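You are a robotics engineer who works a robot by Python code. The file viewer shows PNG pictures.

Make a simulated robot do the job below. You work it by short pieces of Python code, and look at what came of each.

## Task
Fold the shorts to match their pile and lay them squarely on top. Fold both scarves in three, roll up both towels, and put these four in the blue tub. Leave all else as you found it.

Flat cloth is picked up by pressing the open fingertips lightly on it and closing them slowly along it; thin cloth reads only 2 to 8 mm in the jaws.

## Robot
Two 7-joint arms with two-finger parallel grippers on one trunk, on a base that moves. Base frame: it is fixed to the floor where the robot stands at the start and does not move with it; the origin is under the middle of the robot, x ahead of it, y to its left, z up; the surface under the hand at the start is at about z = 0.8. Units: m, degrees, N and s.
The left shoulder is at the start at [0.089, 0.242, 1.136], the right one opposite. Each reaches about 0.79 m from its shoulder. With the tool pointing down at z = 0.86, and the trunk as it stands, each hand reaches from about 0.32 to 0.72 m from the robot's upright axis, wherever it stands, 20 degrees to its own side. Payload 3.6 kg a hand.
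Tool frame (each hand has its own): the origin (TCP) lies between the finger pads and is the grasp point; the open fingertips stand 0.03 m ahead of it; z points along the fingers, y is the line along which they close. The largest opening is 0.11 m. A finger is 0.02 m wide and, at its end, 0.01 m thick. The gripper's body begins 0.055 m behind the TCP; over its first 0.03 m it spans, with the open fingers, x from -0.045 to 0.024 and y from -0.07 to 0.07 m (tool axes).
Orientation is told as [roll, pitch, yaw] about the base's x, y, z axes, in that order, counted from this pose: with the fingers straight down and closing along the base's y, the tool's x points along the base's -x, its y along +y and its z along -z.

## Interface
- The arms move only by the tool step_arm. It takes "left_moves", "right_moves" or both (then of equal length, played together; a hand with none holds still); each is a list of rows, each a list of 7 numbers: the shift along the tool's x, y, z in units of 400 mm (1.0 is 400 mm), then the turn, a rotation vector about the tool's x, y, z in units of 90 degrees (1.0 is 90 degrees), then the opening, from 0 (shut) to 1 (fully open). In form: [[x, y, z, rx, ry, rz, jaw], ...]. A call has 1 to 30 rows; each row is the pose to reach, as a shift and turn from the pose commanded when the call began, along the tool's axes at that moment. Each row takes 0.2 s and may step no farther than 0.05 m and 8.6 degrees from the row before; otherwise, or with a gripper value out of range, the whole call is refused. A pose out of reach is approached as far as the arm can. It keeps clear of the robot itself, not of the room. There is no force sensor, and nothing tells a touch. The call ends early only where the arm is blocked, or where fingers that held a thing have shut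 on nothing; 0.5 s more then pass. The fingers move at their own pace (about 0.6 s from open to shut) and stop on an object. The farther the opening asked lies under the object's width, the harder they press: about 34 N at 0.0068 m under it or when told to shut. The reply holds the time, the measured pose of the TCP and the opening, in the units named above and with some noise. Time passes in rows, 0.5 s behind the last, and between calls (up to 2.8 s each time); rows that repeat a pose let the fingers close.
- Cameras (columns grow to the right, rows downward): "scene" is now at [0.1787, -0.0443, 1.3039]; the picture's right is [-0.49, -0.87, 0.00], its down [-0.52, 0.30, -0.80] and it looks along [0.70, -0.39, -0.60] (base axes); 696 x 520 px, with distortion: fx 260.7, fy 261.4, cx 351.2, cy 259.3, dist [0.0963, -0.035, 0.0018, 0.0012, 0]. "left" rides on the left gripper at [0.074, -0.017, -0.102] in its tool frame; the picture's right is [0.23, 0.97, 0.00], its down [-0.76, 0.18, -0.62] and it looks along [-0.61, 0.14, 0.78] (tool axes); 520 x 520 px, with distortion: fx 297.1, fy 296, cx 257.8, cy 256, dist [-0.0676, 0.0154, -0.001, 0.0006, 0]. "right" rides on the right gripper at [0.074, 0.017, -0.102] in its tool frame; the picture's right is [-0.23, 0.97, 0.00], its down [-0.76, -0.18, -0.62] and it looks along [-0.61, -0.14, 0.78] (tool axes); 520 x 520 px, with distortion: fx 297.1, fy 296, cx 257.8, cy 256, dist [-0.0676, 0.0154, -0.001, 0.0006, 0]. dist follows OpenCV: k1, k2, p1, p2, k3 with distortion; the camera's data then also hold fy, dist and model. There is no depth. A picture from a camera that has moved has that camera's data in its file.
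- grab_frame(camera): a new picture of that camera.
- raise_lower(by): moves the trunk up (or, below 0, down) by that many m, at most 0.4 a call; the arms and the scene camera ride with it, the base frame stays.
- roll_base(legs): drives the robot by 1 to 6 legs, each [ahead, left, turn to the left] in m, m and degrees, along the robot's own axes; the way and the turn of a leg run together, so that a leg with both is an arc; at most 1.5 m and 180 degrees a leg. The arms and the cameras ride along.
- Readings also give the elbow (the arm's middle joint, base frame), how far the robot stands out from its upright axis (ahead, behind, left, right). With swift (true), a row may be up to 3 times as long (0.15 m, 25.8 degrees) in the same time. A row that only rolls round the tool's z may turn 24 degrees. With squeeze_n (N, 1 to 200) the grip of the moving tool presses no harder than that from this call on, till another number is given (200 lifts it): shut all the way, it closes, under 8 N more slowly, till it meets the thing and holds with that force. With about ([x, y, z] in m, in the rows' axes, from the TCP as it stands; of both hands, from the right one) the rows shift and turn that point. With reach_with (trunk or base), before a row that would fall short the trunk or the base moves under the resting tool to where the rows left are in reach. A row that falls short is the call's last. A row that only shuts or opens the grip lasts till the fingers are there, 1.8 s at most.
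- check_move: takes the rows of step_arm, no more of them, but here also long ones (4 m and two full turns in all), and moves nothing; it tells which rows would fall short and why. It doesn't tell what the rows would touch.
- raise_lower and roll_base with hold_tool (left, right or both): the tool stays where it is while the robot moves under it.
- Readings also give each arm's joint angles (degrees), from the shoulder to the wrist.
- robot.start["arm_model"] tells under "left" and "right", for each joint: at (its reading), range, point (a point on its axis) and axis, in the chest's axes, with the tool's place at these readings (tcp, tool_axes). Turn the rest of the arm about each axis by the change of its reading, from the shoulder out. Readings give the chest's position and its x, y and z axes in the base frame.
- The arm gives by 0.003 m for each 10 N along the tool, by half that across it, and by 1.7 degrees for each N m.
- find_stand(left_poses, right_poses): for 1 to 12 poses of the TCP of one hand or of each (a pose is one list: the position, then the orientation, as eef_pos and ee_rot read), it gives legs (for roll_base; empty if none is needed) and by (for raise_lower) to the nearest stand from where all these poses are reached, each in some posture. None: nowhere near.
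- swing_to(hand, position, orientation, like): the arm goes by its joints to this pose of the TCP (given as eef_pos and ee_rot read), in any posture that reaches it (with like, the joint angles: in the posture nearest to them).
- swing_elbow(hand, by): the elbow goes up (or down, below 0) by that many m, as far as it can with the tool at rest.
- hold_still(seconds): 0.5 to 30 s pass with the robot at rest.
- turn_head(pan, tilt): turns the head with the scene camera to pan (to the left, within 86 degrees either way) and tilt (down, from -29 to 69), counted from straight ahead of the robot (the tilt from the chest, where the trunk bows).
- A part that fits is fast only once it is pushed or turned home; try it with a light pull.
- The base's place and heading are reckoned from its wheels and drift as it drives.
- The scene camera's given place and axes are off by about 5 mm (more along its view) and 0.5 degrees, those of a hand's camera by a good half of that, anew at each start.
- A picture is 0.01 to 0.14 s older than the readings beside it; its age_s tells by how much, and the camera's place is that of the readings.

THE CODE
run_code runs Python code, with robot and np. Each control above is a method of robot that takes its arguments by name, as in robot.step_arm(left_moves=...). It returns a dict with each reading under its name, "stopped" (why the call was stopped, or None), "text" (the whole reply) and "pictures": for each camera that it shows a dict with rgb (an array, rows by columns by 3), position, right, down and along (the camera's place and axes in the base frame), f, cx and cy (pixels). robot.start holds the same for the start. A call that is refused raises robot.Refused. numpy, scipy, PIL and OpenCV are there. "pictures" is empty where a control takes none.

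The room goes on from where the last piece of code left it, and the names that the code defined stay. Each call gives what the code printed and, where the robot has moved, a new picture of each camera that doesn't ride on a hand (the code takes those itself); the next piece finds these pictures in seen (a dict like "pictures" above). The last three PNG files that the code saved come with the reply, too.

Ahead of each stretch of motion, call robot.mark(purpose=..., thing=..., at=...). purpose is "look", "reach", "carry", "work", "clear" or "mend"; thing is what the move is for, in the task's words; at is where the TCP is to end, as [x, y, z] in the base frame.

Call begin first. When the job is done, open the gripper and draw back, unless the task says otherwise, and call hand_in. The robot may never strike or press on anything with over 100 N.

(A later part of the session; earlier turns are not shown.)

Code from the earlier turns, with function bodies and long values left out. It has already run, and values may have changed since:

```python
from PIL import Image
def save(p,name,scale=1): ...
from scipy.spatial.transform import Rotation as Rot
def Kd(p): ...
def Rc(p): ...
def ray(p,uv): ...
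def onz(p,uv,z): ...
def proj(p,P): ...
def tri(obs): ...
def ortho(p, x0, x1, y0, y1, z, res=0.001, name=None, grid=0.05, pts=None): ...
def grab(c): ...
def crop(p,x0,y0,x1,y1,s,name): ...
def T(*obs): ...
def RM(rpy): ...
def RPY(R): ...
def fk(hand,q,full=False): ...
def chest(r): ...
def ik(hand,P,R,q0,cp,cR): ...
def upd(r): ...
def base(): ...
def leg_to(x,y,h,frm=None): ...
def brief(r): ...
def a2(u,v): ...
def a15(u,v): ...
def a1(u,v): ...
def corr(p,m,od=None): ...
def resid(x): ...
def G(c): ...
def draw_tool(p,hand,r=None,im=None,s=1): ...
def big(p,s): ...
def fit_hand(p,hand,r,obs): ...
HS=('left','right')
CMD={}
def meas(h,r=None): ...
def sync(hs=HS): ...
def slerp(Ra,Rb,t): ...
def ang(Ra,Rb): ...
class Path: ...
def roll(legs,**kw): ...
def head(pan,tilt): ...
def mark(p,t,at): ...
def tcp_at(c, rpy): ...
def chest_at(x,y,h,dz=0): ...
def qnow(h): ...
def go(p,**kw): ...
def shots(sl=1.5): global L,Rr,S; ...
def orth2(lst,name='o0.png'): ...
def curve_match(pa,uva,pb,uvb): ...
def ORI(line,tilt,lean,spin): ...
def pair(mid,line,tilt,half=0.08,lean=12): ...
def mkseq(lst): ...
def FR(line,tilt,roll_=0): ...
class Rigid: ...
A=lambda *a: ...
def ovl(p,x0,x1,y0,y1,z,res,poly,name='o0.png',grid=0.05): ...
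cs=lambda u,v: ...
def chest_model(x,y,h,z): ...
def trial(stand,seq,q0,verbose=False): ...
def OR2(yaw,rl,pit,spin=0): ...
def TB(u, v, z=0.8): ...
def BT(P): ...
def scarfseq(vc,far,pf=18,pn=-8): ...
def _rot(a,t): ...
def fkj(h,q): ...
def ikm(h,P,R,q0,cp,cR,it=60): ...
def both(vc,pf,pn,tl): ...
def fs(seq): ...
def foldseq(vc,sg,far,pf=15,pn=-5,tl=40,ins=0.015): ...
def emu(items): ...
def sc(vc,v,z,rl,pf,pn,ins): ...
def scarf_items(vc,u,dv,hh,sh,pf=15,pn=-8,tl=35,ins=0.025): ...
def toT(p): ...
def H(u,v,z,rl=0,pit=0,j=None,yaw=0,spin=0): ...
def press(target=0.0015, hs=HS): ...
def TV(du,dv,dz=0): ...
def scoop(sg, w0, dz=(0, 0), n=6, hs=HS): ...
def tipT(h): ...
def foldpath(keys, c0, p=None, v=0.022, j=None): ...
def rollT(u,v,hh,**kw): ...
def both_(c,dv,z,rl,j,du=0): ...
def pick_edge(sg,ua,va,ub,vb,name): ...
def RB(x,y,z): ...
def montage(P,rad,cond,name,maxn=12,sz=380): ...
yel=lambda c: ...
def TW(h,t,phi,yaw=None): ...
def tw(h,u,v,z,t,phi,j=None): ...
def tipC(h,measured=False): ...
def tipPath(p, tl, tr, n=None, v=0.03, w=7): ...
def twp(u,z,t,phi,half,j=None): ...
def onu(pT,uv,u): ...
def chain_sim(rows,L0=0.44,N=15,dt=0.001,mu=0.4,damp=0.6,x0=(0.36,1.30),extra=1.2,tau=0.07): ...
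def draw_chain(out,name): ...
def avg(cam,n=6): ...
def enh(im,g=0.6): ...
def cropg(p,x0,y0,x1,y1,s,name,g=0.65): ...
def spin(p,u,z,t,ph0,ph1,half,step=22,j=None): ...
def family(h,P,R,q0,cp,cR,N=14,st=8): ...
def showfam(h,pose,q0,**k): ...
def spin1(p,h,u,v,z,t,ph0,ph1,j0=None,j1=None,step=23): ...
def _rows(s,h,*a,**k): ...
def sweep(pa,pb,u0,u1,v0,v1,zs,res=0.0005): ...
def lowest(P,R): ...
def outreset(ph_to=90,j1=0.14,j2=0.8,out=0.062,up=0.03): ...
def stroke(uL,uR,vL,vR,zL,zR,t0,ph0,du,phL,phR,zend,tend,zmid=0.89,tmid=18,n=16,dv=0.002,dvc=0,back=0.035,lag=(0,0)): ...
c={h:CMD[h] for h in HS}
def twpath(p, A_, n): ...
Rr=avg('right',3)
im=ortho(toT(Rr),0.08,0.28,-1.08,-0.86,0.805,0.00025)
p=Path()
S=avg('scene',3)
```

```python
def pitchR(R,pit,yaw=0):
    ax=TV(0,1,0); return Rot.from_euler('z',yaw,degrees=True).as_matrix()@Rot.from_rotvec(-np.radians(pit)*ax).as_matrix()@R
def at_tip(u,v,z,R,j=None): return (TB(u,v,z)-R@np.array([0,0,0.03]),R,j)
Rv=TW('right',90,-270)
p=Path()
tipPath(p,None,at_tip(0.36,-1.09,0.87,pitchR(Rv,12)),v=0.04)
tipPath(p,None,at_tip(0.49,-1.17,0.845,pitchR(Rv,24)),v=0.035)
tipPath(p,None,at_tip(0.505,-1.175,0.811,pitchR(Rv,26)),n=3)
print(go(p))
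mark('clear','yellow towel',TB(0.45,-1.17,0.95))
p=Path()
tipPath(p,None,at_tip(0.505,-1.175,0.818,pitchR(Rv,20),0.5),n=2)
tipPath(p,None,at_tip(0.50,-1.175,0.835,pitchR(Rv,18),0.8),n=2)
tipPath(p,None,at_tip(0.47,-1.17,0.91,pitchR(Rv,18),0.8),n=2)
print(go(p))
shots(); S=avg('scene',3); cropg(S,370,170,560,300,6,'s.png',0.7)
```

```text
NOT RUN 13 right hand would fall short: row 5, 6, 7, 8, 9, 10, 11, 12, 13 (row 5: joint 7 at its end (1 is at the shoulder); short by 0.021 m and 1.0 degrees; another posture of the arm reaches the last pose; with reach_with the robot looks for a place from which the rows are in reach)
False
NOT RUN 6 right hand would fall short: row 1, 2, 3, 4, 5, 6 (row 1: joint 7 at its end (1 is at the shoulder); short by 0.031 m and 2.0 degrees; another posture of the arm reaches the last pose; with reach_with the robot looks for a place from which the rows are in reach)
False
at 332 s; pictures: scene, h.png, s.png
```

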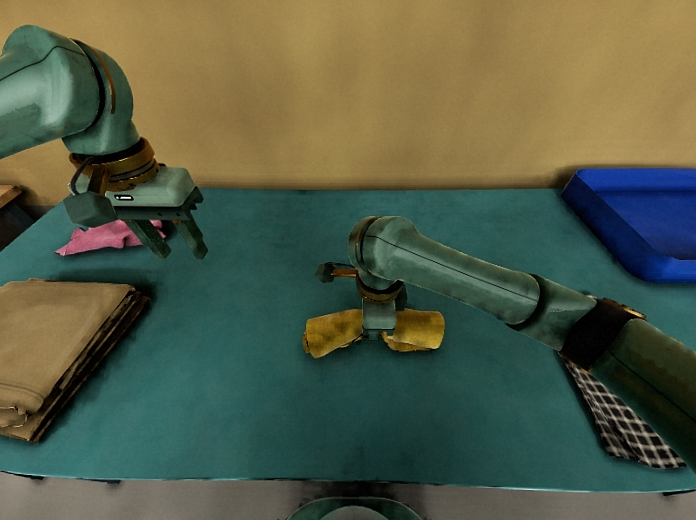

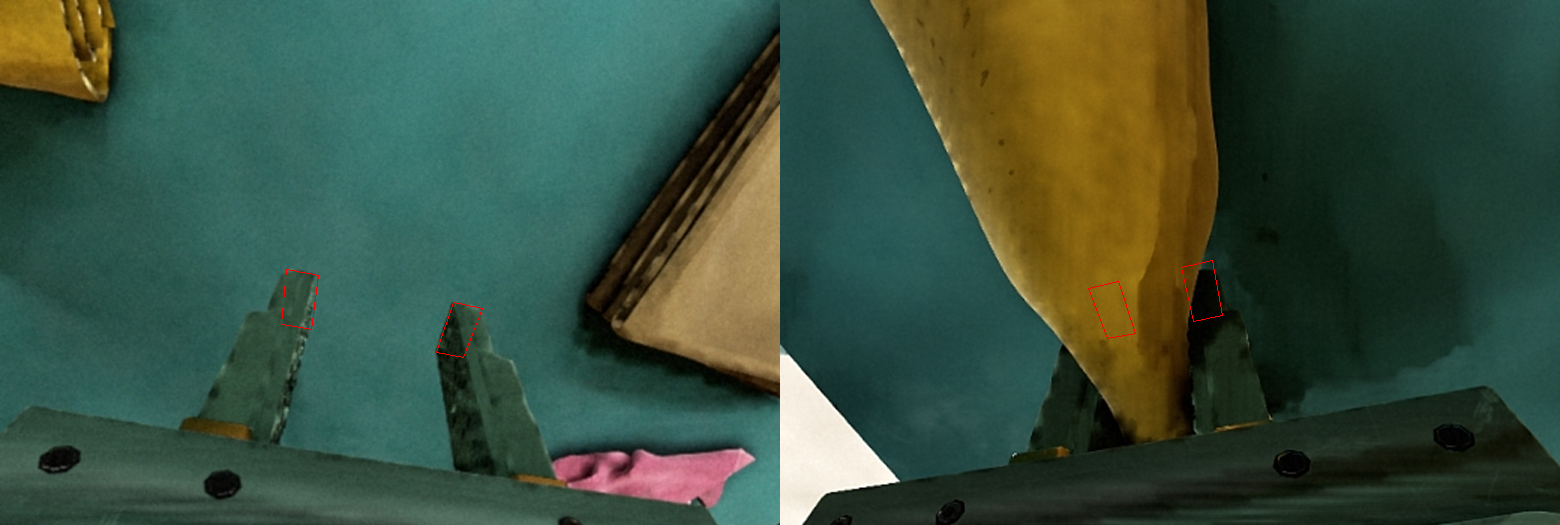

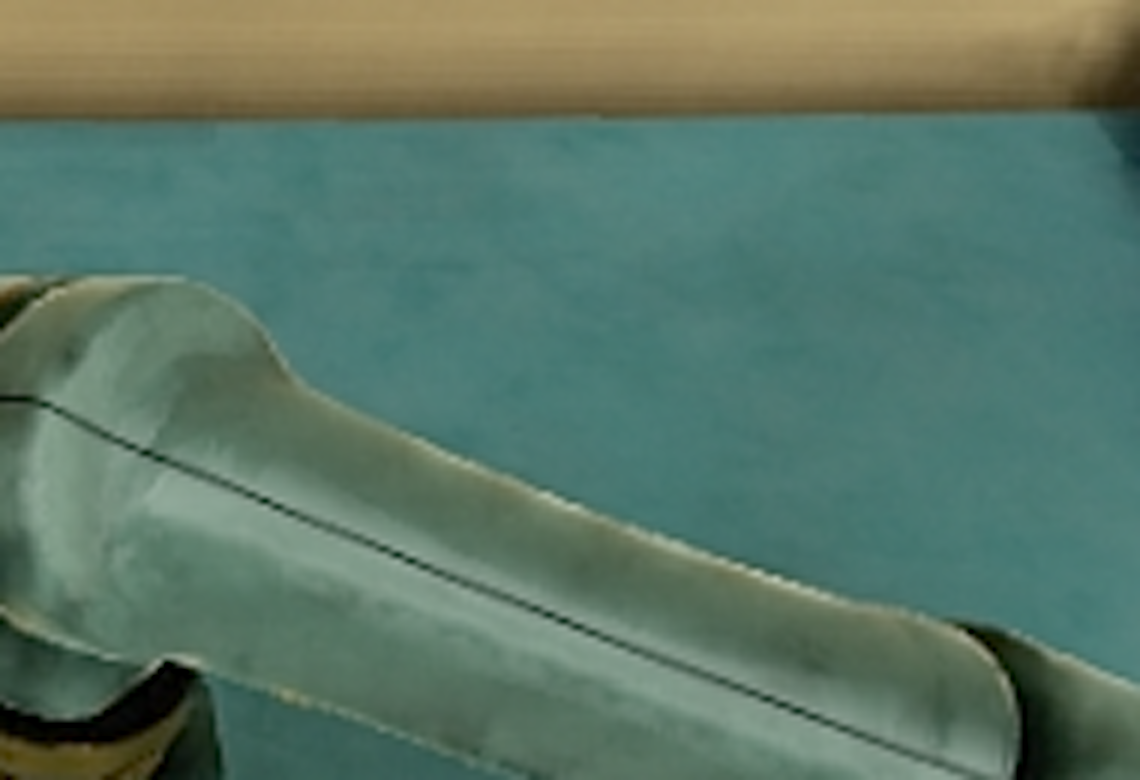

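```python
def chk(p):
    n=len(p); idx=np.unique(np.round(np.linspace(0,n-1,min(n,30))).astype(int))
    return robot.check_move(**{h+'_moves':[p.rows(h)[i] for i in idx] for h in p.used})['text']
for uu,pit in ((0.50,10),(0.50,15),(0.48,15),(0.47,18)):
    Rf=pitchR(TW('right',90,-180),pit)
    p=Path()
    tipPath(p,None,at_tip(0.35,-1.10,0.89,pitchR(TW('right',90,-222),pit*0.4)),v=0.04,w=8)
    tipPath(p,None,at_tip(uu-0.015,-1.225,0.86,Rf),v=0.035,w=8)
    tipPath(p,None,at_tip(uu,-1.235,0.806,Rf),n=3)
    tx=chk(p); print(uu,pit,tx[:150])
    if 'every row' in tx: break
mark('carry','yellow towel',TB(uu,-1.235,0.836))
if 'every row' in tx and p.run():
    mark('clear','yellow towel',TB(0.45,-1.2,0.95))
    p=Path()
    tipPath(p,None,at_tip(uu,-1.235,0.806,Rf,0.85),n=3)
    tipPath(p,None,at_tip(uu-0.03,-1.235,0.89,Rf,0.85),n=3)
    print(go(p))
    shots(); S=avg('scene',3); cropg(S,370,170,560,300,6,'s.png',0.7)
```

```text
0.5 10 right hand would fall short: row 15, 16 (row 15: the arm is stretched; short by 0.005 m and 0.0 degrees; the last pose is in reach with the trunk move
0.5 15 every row is in reach
right [0.9261, -0.8577, 0.836] [-0.2, 15.0, -174.4] w 0.02 err mm [0.3 0.8 1. ] q [  76.   14.  -45.   25.   69.  -83. -152.]
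right [0.8968, -0.8614, 0.9188] [0.0, 15.1, -175.0] w 0.093 err mm [ 0.8  0.4 -0.2] q [  72.   25.  -41.   58.   79. -109. -129.]
True
at 342 s; pictures: scene, h.png, s.png
```

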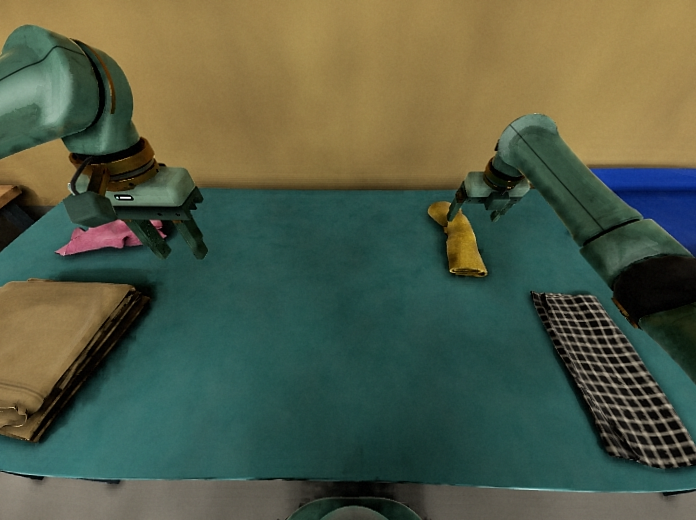

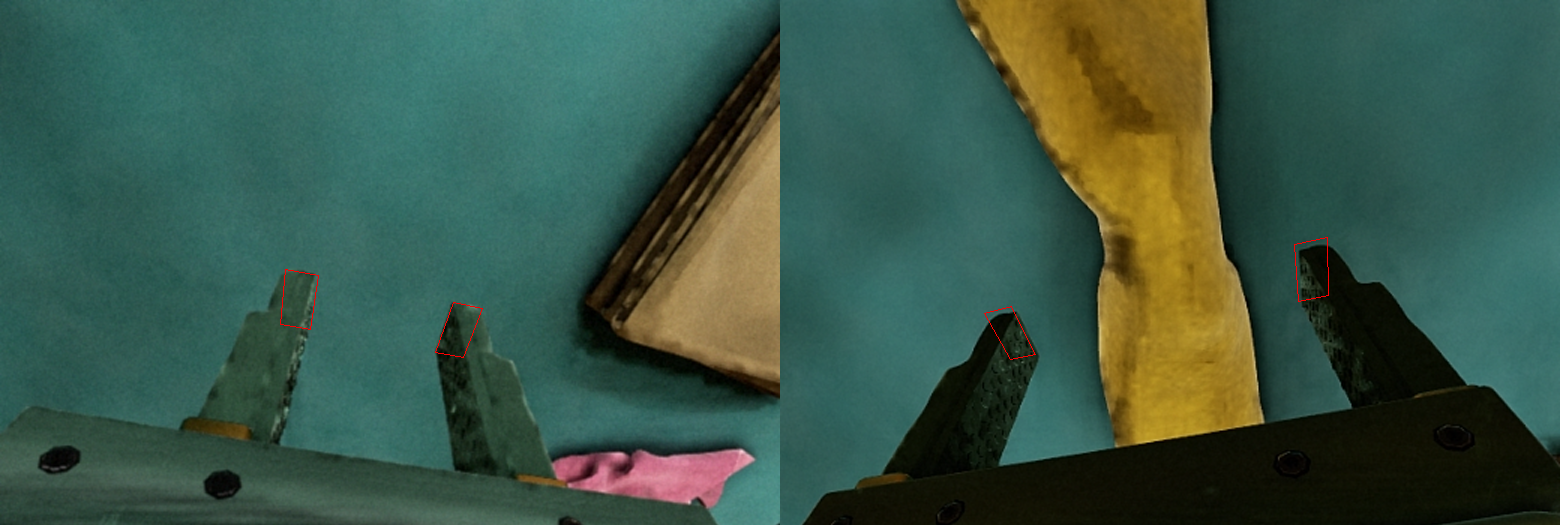

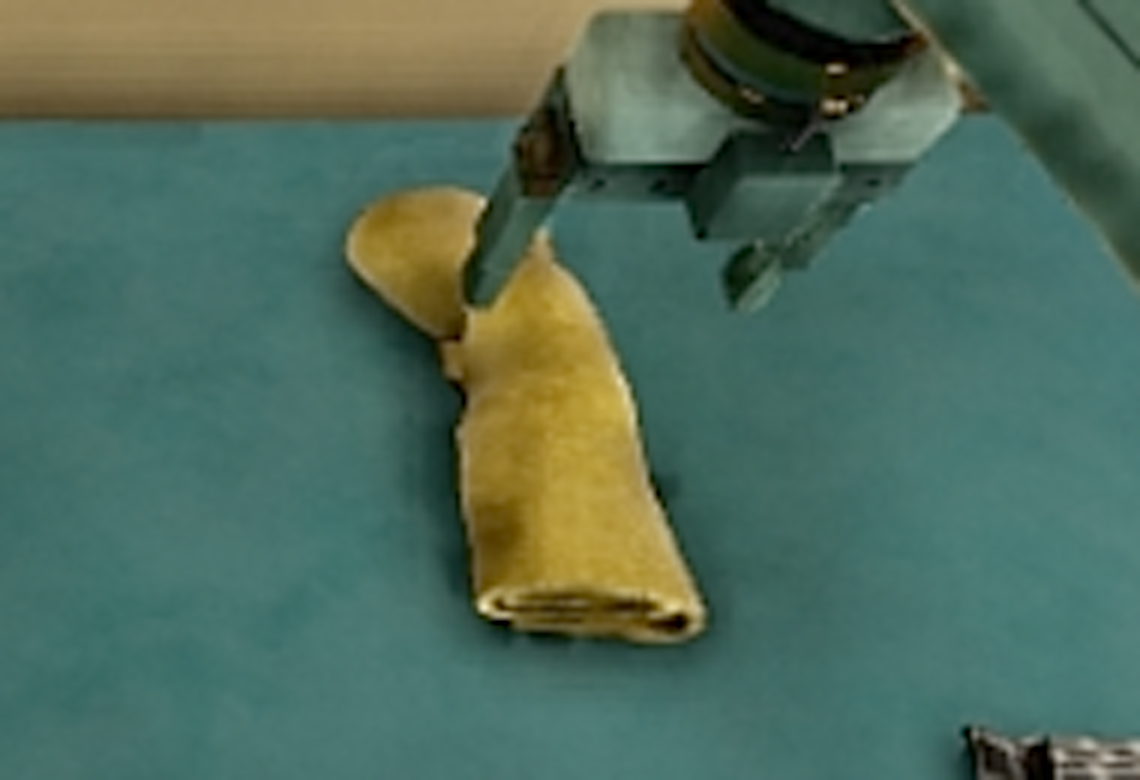

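```python
SA=avg('scene',3); LA=avg('left',3)
mark('reach','pink towel',TB(0.47,-0.12,0.95))
p=Path(); a=CMD['right']; N=10
for i in range(1,N+1):
    s=i/N; k=s*s*(3-2*s)
    R=pitchR(TW('right',90,-180+180*s),15*(1-s))
    p.to(r=at_tip(0.47-0.22*k,-1.235+0.055*k,0.89+0.13*np.sin(s*np.pi/2),R,0.85-0.45*s),n=1)
if go(p,swift=True):
    rollT(-0.185,-0.40,-1)
    head(8,42)
    shots(); S=avg('scene',4); print(tipC('left'),tipC('right'))
```

```text
right [0.6796, -0.83, 1.0493] [-0.2, -0.2, 5.0] w 0.044 err mm [ 0.6  0.4 -0.7] q [ 104.   52.  -82.  111.  140. -124.  103.]
base [0.1649, -0.1156, 5.1] None
[ 0.2744 -0.165   1.0196] [ 0.2719 -0.6639  1.0193]
at 349 s; pictures: scene, h.png
```

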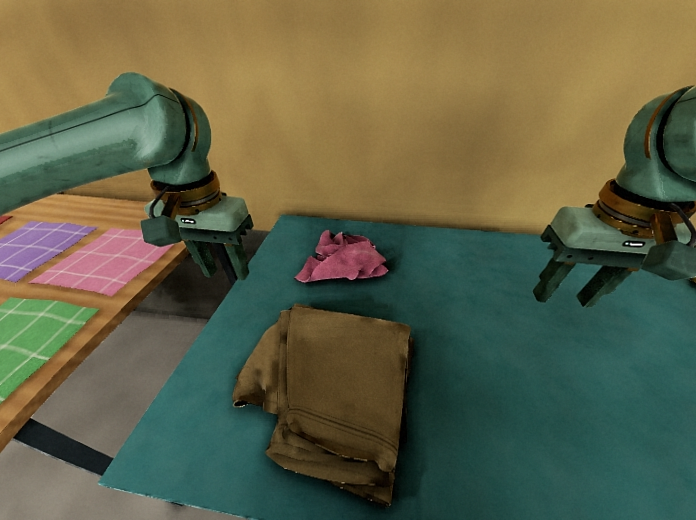

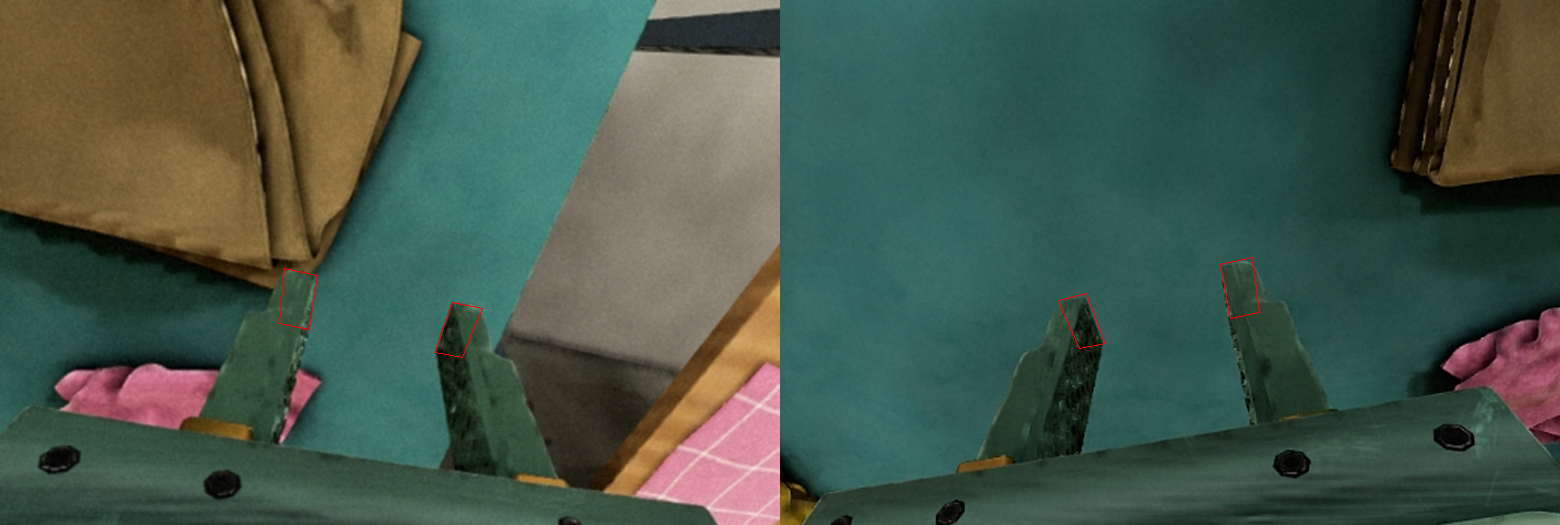

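```python
cropg(S,280,215,410,300,8,'s.png',0.75)
print(onz(toT(S),[(295,279),(388,270),(350,232)],0.805))
p=Path(); tipPath(p,H(0.44,-0.20,0.93,0,22,0.4),None,v=0.04)
print(go(p))
L=avg('left',4); im=draw_tool(L,'left',im=enh(big(L,2.5),0.8),s=2.5); Image.fromarray(im[:900]).save('l.png')
im=ortho(toT(L),0.38,0.72,-0.45,-0.05,0.81,0.0004); Image.fromarray(enh(im,0.8)).save('o.png')
```

```text
[[ 0.4674 -0.1882  0.805 ]
 [ 0.5308 -0.4397  0.805 ]
 [ 0.6996 -0.311   0.805 ]]
left [0.7585, 0.1648, 0.9613] [0.2, -21.7, 6.3] w 0.0436 err mm [ 0.2  0.5 -0.3] q [  84.   38.  -71.   89.   92. -101.   80.]
True
at 351 s; pictures: scene, s.png, l.png, o.png
```

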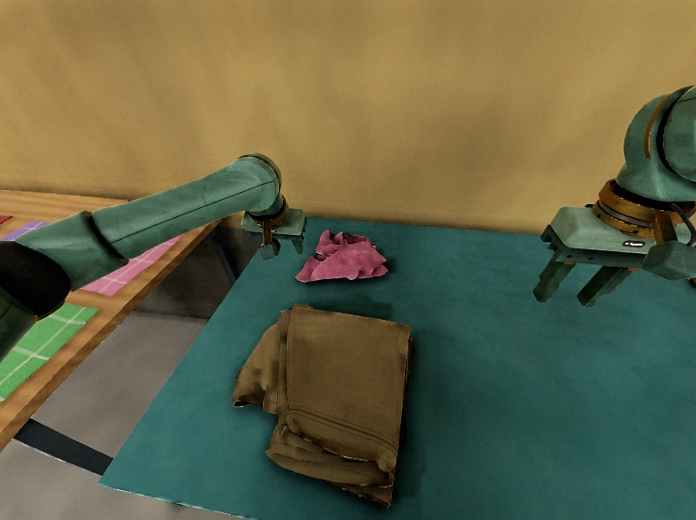

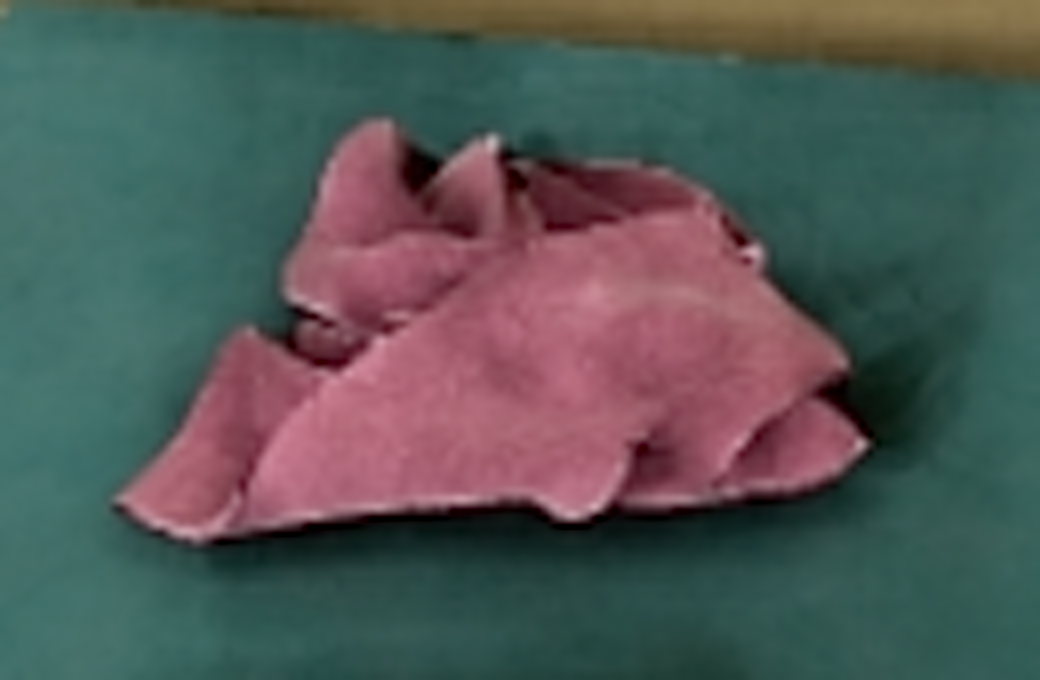

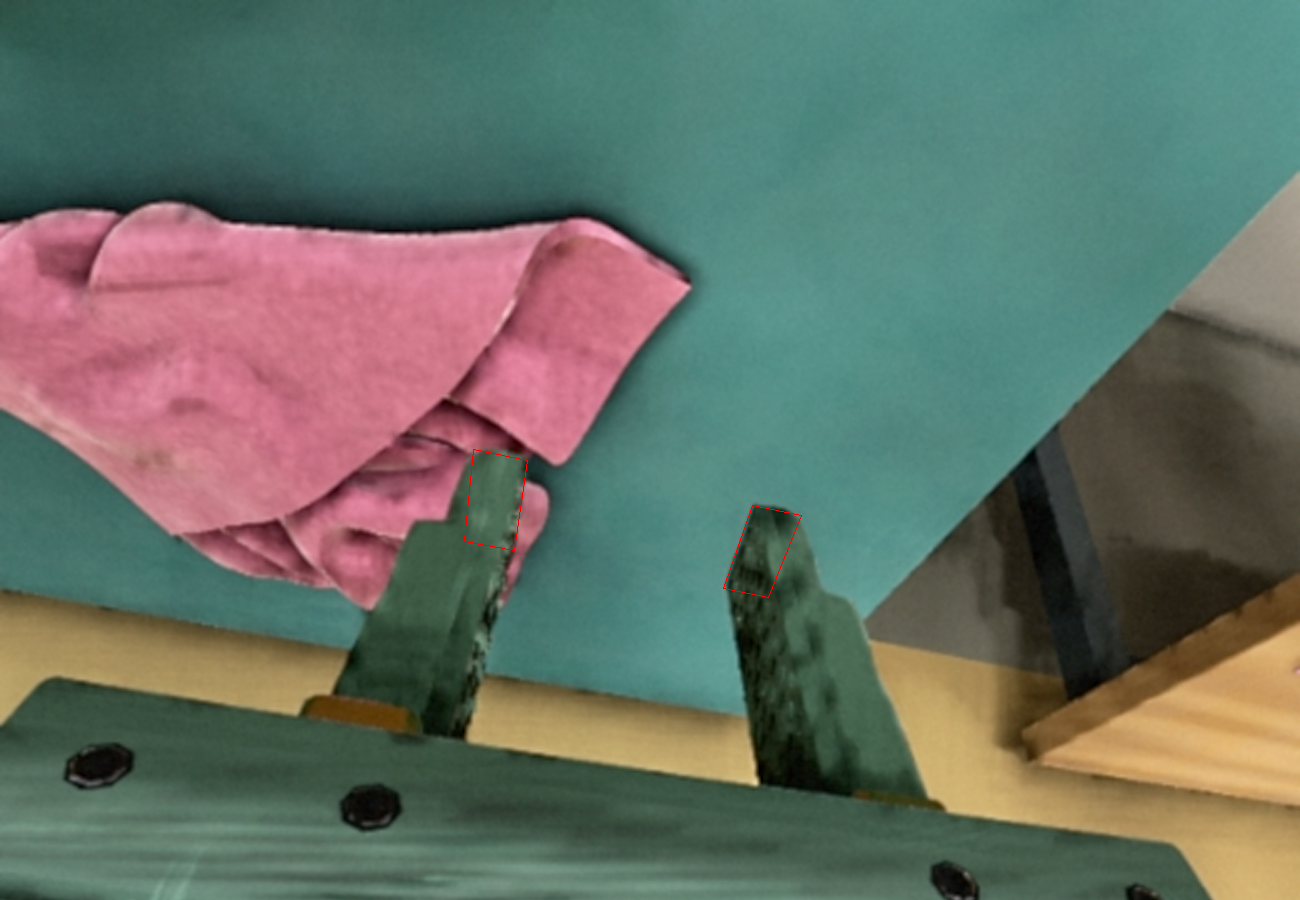

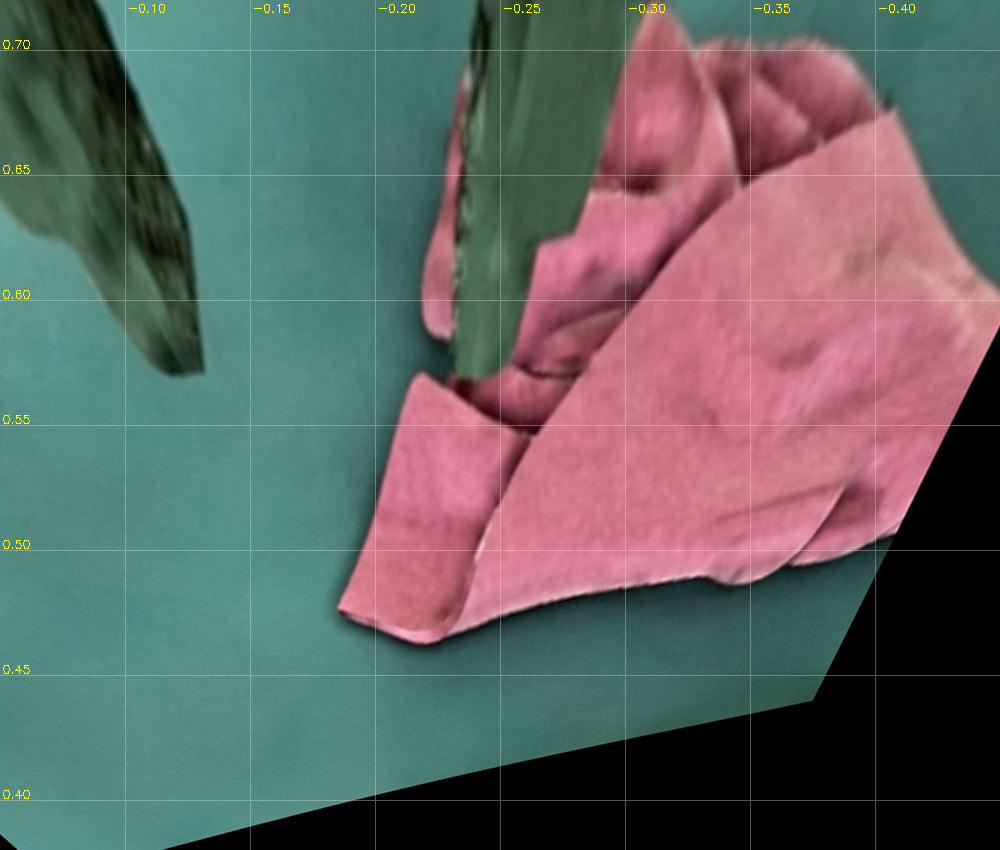

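```python
LB=L
X,err=tri([(toT(L),(690/2.5,286/2.5)),(toT(S),(280+113/8,215+499/8))]); print(X,err)
yw=-19; e=np.array([np.sin(np.radians(-yw)),np.cos(np.radians(yw))]); f=np.array([e[1],-e[0]])
c=np.array([0.476,-0.186])+f*0.014-e*(0.017-0.003)
p=Path(); tipPath(p,H(c[0],c[1],0.85,-3,4,0.31,yw),None,v=0.025)
print(go(p))
L=avg('left',4); im=draw_tool(L,'left',im=enh(big(L,2.5),0.8),s=2.5); Image.fromarray(im[:900]).save('l.png')
```

```text
[ 0.4839 -0.1815  0.7961] [array([ 2.3, -1.9]), array([ 0.7, -0.6])]
left [0.8128, 0.1666, 0.8804] [-3.1, -4.0, -12.7] w 0.0335 err mm [-0.4  1.1 -0.2] q [  84.   14.  -68.   34.  101. -100.   30.]
True
at 352 s; pictures: scene, l.png
```

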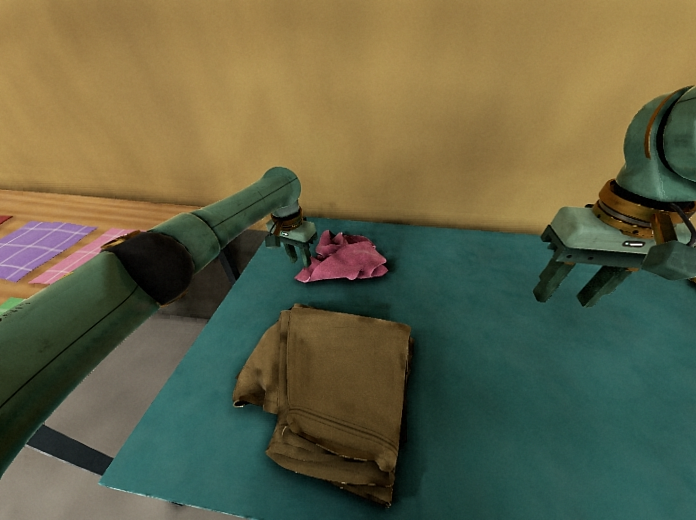

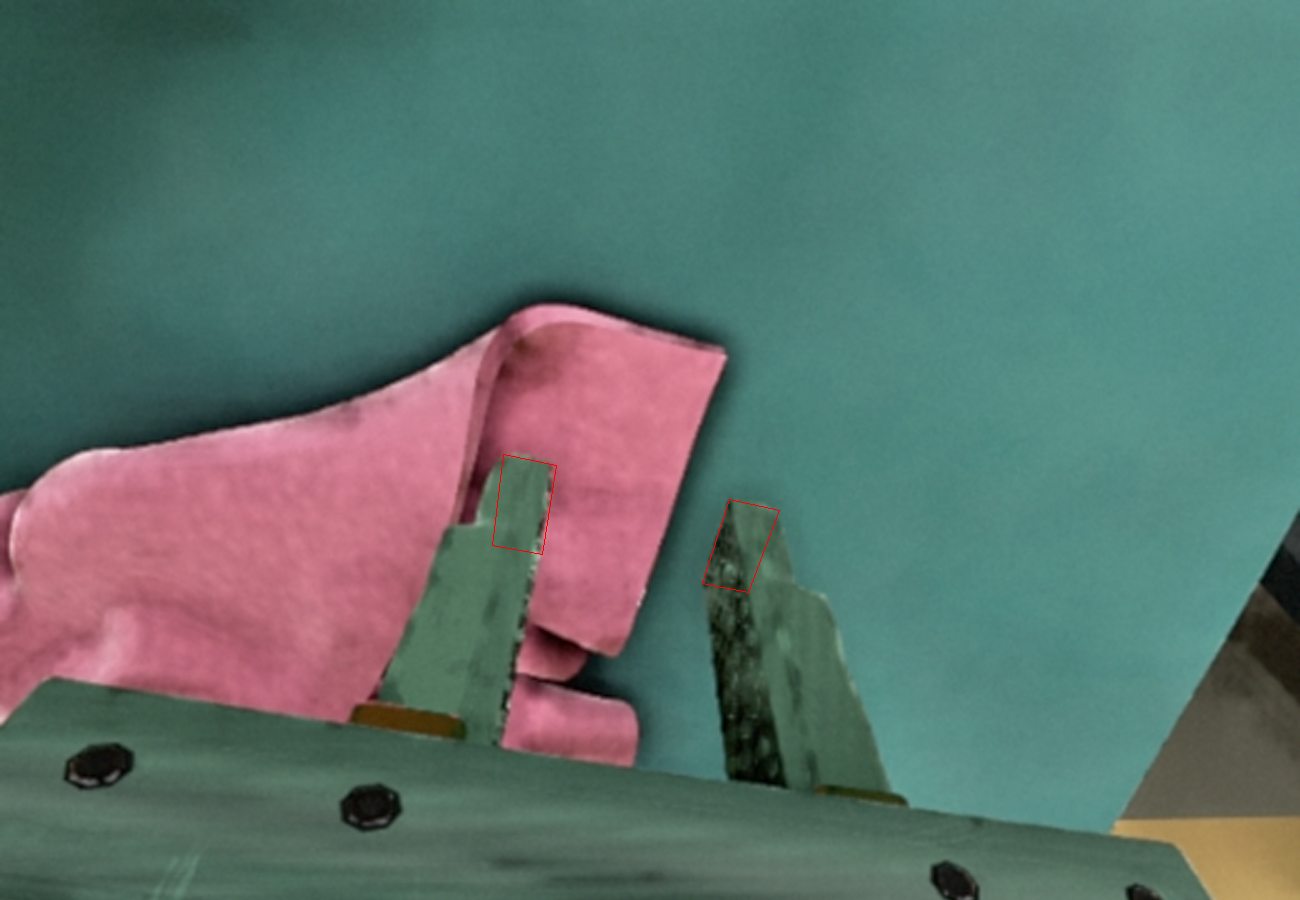

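```python
for a,b in (((690,286),(726,355)),((557,464),(617,655)),((580,219),(550,304))):
    print(tri([(toT(LB),np.array(a)/2.5),(toT(L),np.array(b)/2.5)]))
im=ortho(toT(L),0.43,0.60,-0.30,-0.13,0.806,0.0002,grid=0.02); Image.fromarray(enh(im,0.8)).save('o.png')
```

```text
(array([ 0.4754, -0.1856,  0.8127]), [array([-0.5,  0.1]), array([ 0.7, -0.4])])
(array([ 0.5404, -0.2167,  0.8374]), [array([ 0.2, -0.2]), array([-0.2,  0.3])])
(array([ 0.4608, -0.222 ,  0.8146]), [array([ 0.1, -0.1]), array([-0.2,  0.1])])
at 352 s; pictures: o.png
```

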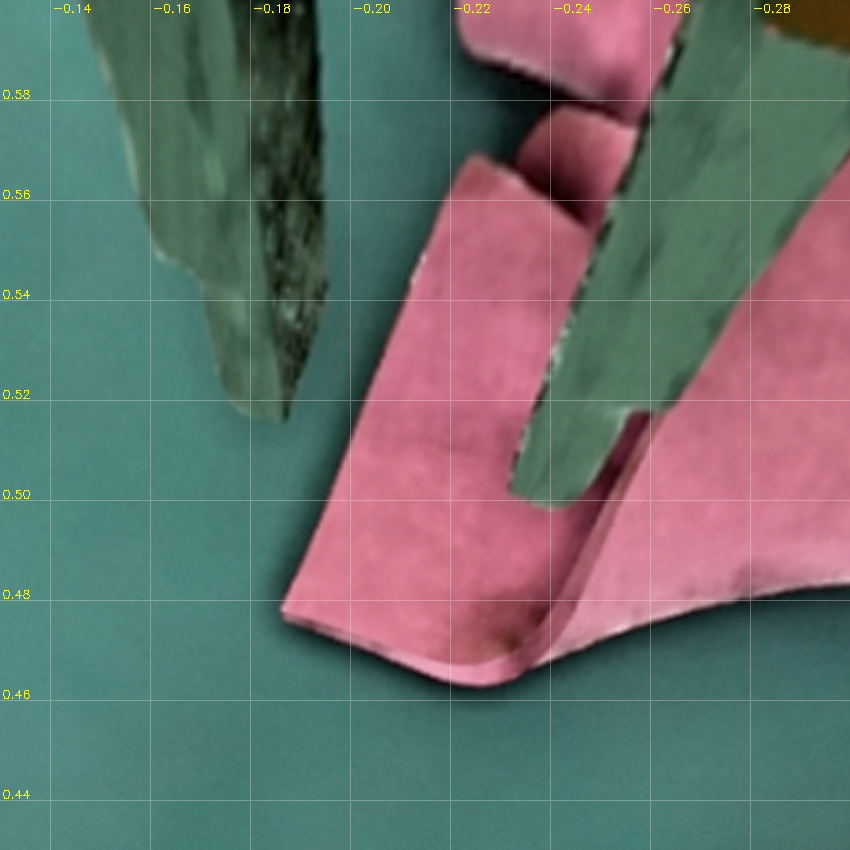

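```python
yw=-22; e=np.array([np.sin(np.radians(-yw)),np.cos(np.radians(yw))]); f=np.array([e[1],-e[0]])
c=np.array([0.4757,-0.1857])+f*0.0135-e*(0.017-0.003)
tg=H(c[0],c[1],0.8045,-3,2,0.31,yw)
mark('reach','pink towel',tg[0])
p=Path().to(l=(tg[0]+[0,0,0.012],tg[1],0.31),v=0.02).to(l=tg,n=2)
print(go(p))
L=avg('left',2); im=draw_tool(L,'left',im=enh(big(L,2.5),0.8),s=2.5); Image.fromarray(im[200:800,300:1000]).save('l.png')
```

```text
left [0.8029, 0.1673, 0.8369] [-3.3, -2.3, -15.7] w 0.0338 err mm [0.1 0.  2.5] q [ 81.  12. -68.  28.  98. -96.  22.]
True
at 353 s; pictures: scene, l.png
```

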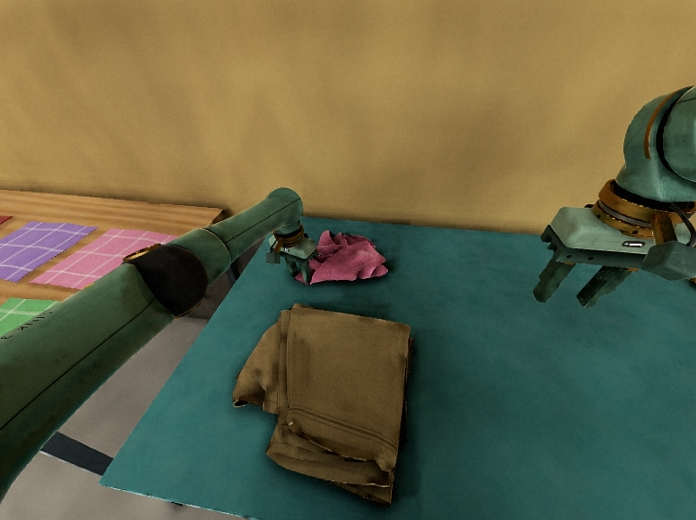

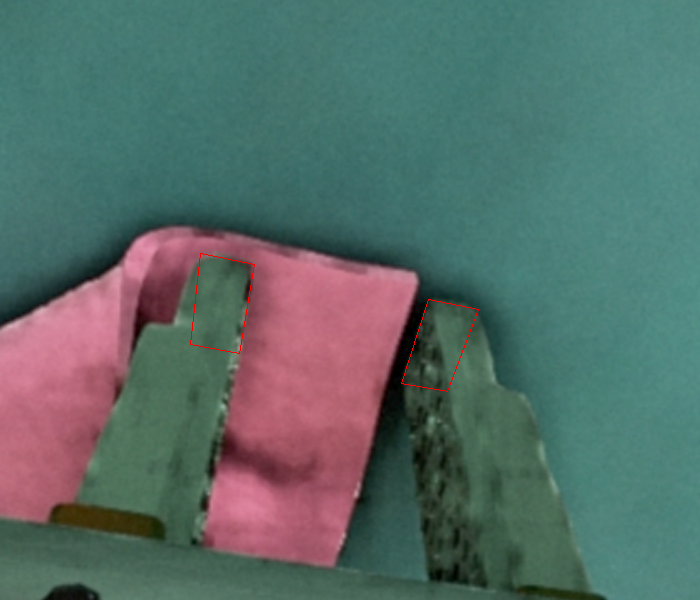

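```python
P0=CMD['left'][0]; d=-TV(e[0],e[1],0)
p=Path().to(l=(P0+d*0.012+[0,0,0.0005],None,0.085),n=5).to(l=(P0+d*0.014+[0,0,0.001],None,0),n=1).to(l=(P0+d*0.014+[0,0,0.001],None,0),n=1)
print(go(p))
L=avg('left',2); im=draw_tool(L,'left',im=enh(big(L,2.5),0.8),s=2.5); Image.fromarray(im[200:800,300:1000]).save('l.png')
def twy(h,u,v,z,t,phi,yaw,j=None): return at_tip(u,v,z,TW(h,t,phi,yaw),j)
dg=np.array([-0.88,0,0.47])
for yaw in (0,25,45):
  for t,ph in ((30,60),(30,45),(40,45),(20,60),(20,75)):
    p=Path()
    p.to(l=twy('left',0.47,-0.24,0.95,70,10,yaw*0.3-10),n=2).to(l=twy('left',0.47,-0.29,1.15,45,ph*0.6,yaw*0.7),n=3).to(l=twy('left',0.45,-0.33,1.42,t,ph,yaw),n=3)
    tx=chk(p); print(yaw,t,ph,round(np.degrees(np.arccos(-(TW('left',t,ph,yaw)@dg)[2]))),'OK' if 'every row' in tx else tx[:120])
```

```text
left [0.7994, 0.1556, 0.8379] [-3.0, -2.3, -15.8] w 0.0043 err mm [0.4 1.8 2.5] q [ 80.  13. -68.  33.  98. -97.  26.]
True
0 30 60 26 left hand would fall short: row 6, 7, 8 (row 6: the arm is stretched; short by 0.007 m and 1.0 degrees; no clear posture
0 30 45 39 left hand would fall short: row 7, 8 (row 7: the arm is stretched; short by 0.09 m and 8.0 degrees; no clear posture rea
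0 40 45 39 left hand would fall short: row 6, 7, 8 (row 6: the arm is stretched; short by 0.012 m and 1.0 degrees; no clear posture
0 20 60 29 left hand would fall short: row 7, 8 (row 7: the arm is stretched; short by 0.086 m and 12.0 degrees; no clear posture r
0 20 75 16 left hand would fall short: row 7, 8 (row 7: the arm is stretched; short by 0.088 m and 14.0 degrees; no clear posture r
25 30 60 26 OK
25 30 45 39 OK
25 40 45 39 left hand would fall short: row 8 (row 8: the arm is stretched; short by 0.038 m and 3.0 degrees; the last pose is in re
25 20 60 29 OK
25 20 75 16 OK
45 30 60 26 OK
45 30 45 39 OK
45 40 45 39 OK
45 20 60 29 OK
45 20 75 16 OK
at 355 s; pictures: scene, l.png
```

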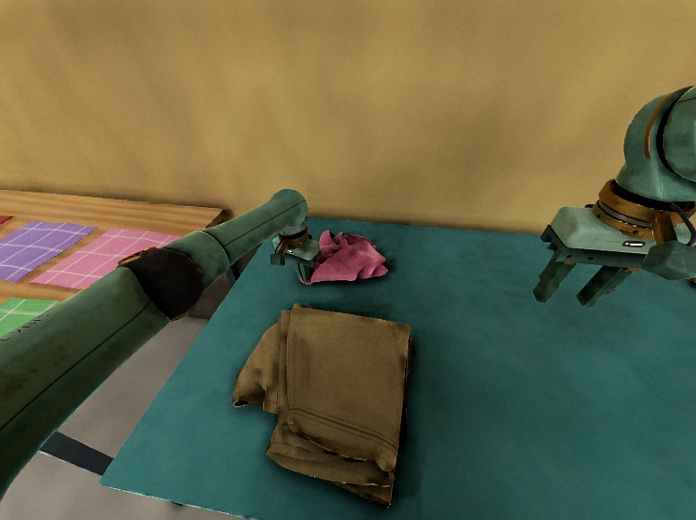

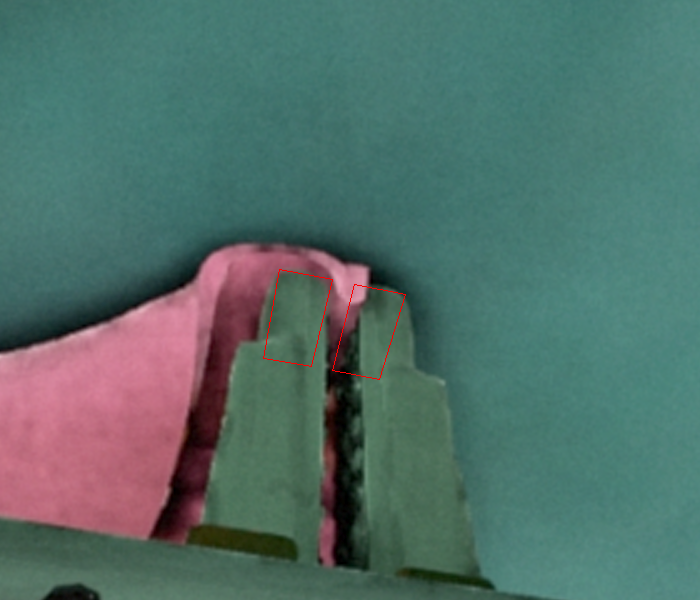

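```python
p=Path()
tipPath(p,twy('left',0.485,-0.235,0.93,72,8,-5),None,v=0.035,w=8)
tipPath(p,twy('left',0.50,-0.29,1.15,45,40,22),None,v=0.045,w=8)
tipPath(p,twy('left',0.49,-0.37,1.43,24,70,38),None,v=0.045,w=8)
mark('work','pink towel',TB(0.49,-0.37,1.43))
print(len(p),go(p))
head(0,22)
shots(); S=avg('scene',3); cropg(S,230,60,470,440,3,'s.png',0.8)
```

```text
left [0.8086, 0.0206, 1.4431] [-37.9, 59.0, 92.1] w 0.0042 err mm [-0.9 -0.   0.9] q [127.  12. -57.  38. 122. -85. 168.]
19 True
at 361 s; pictures: scene, h.png, s.png
```

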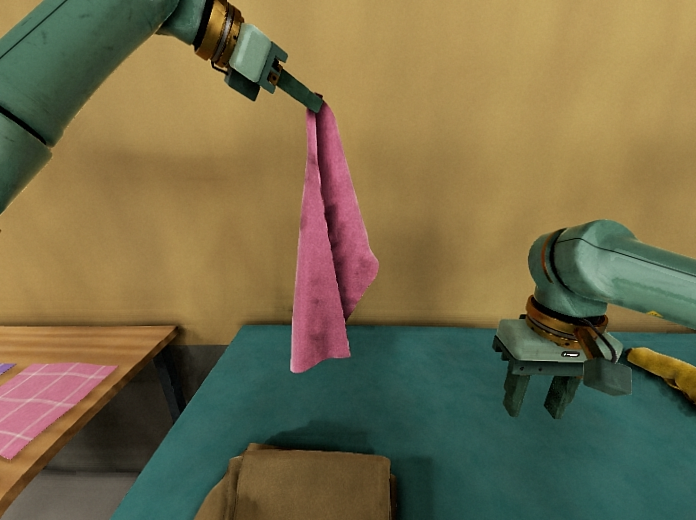

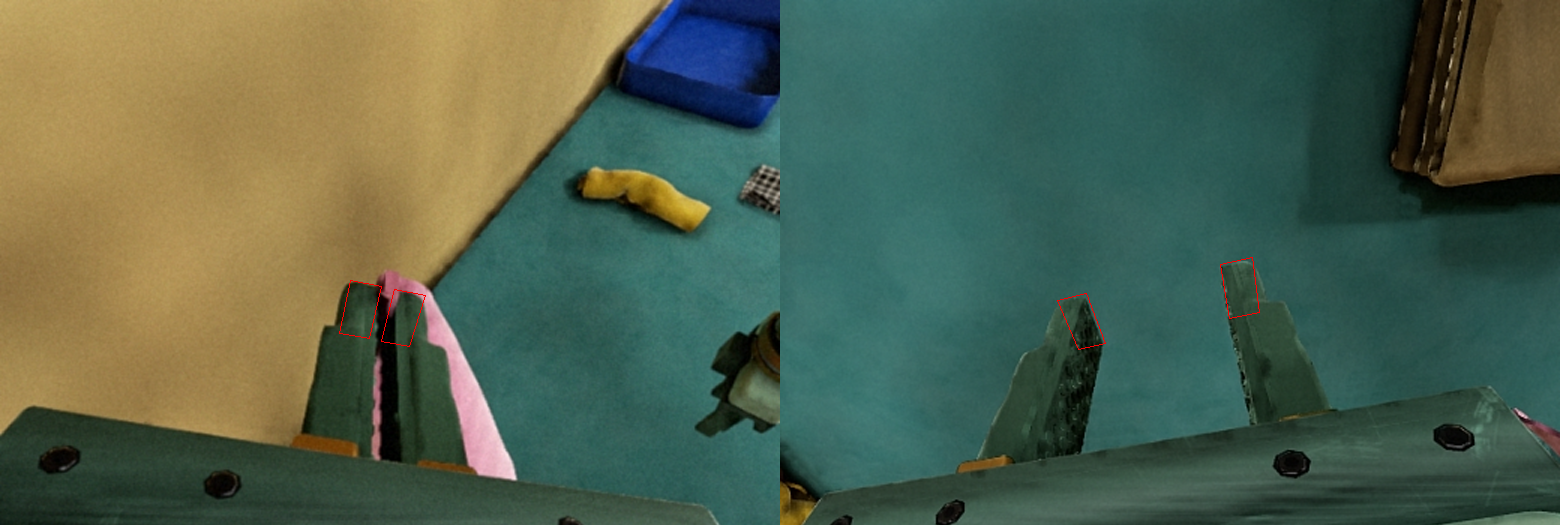

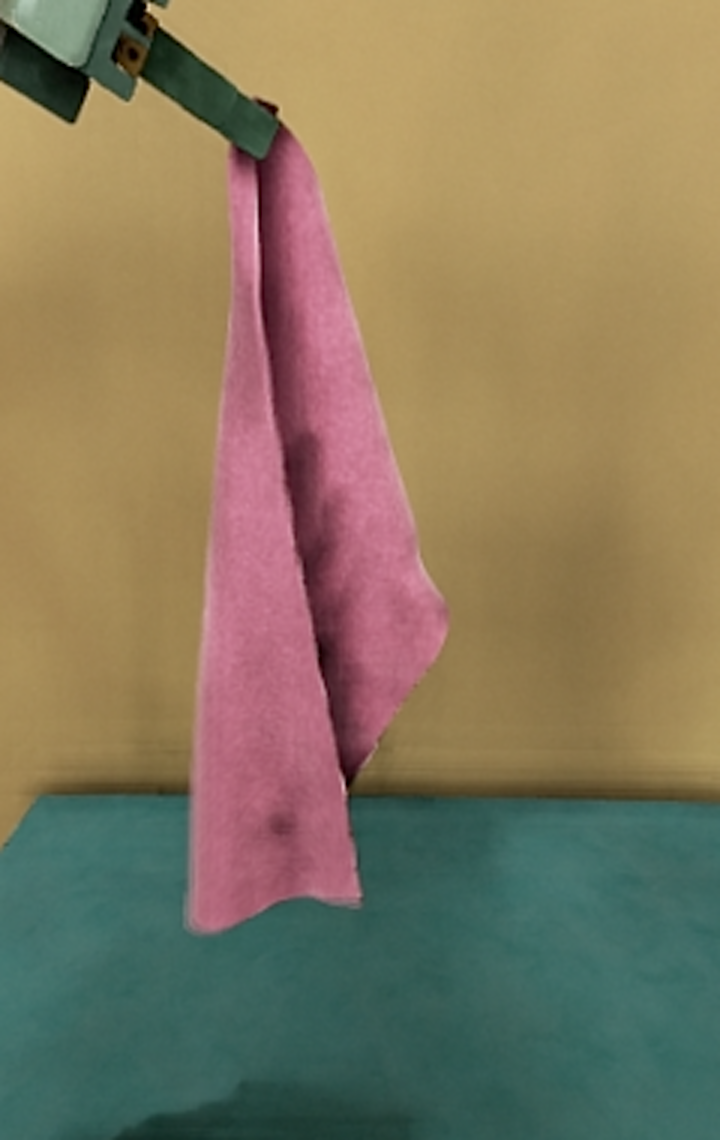

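```python
St=toT(S); print(np.round(onu(St,[(378,265),(350,357),(297,372),(320,105)],0.49),3))
mark('carry','pink towel',TB(0.33,-0.76,1.42))
rollT(-0.19,-0.83,-1)
print(tipC('left'),tipC('right'))
p=Path(); tipPath(p,twy('left',0.32,-0.77,1.42,24,66,-1),twy('right',0.32,-1.0,1.10,5,50,-1,0.4),v=0.03,w=8)
mark('reach','pink towel',TB(0.32,-0.9,1.13))
print(len(p),go(p))
shots(); S=avg('scene',3); cropg(S,200,40,500,460,2.5,'s.png',0.8)
```

```text
[[ 0.49  -0.476  1.147]
 [ 0.49  -0.418  0.917]
 [ 0.49  -0.293  0.877]
 [ 0.49  -0.373  1.423]]
base [0.2023, -0.5252, 4.7] None
[ 0.4826 -0.7874  1.4301] [ 0.2642 -1.0803  1.0192]
left [0.7011, -0.3865, 1.4322] [-42.7, 56.8, 47.7] w 0.0043 err mm [ 0.1  1.4 -0. ] q [ 118.   24.  -44.   60.  159. -110.  164.]
right [0.7314, -0.6723, 1.1025] [82.5, 49.8, -0.3] w 0.044 err mm [-0.2  1.3 -0.1] q [ 57.  50. -35.  91. 164. -83.  96.]
12 True
at 368 s; pictures: scene, h.png, s.png
```

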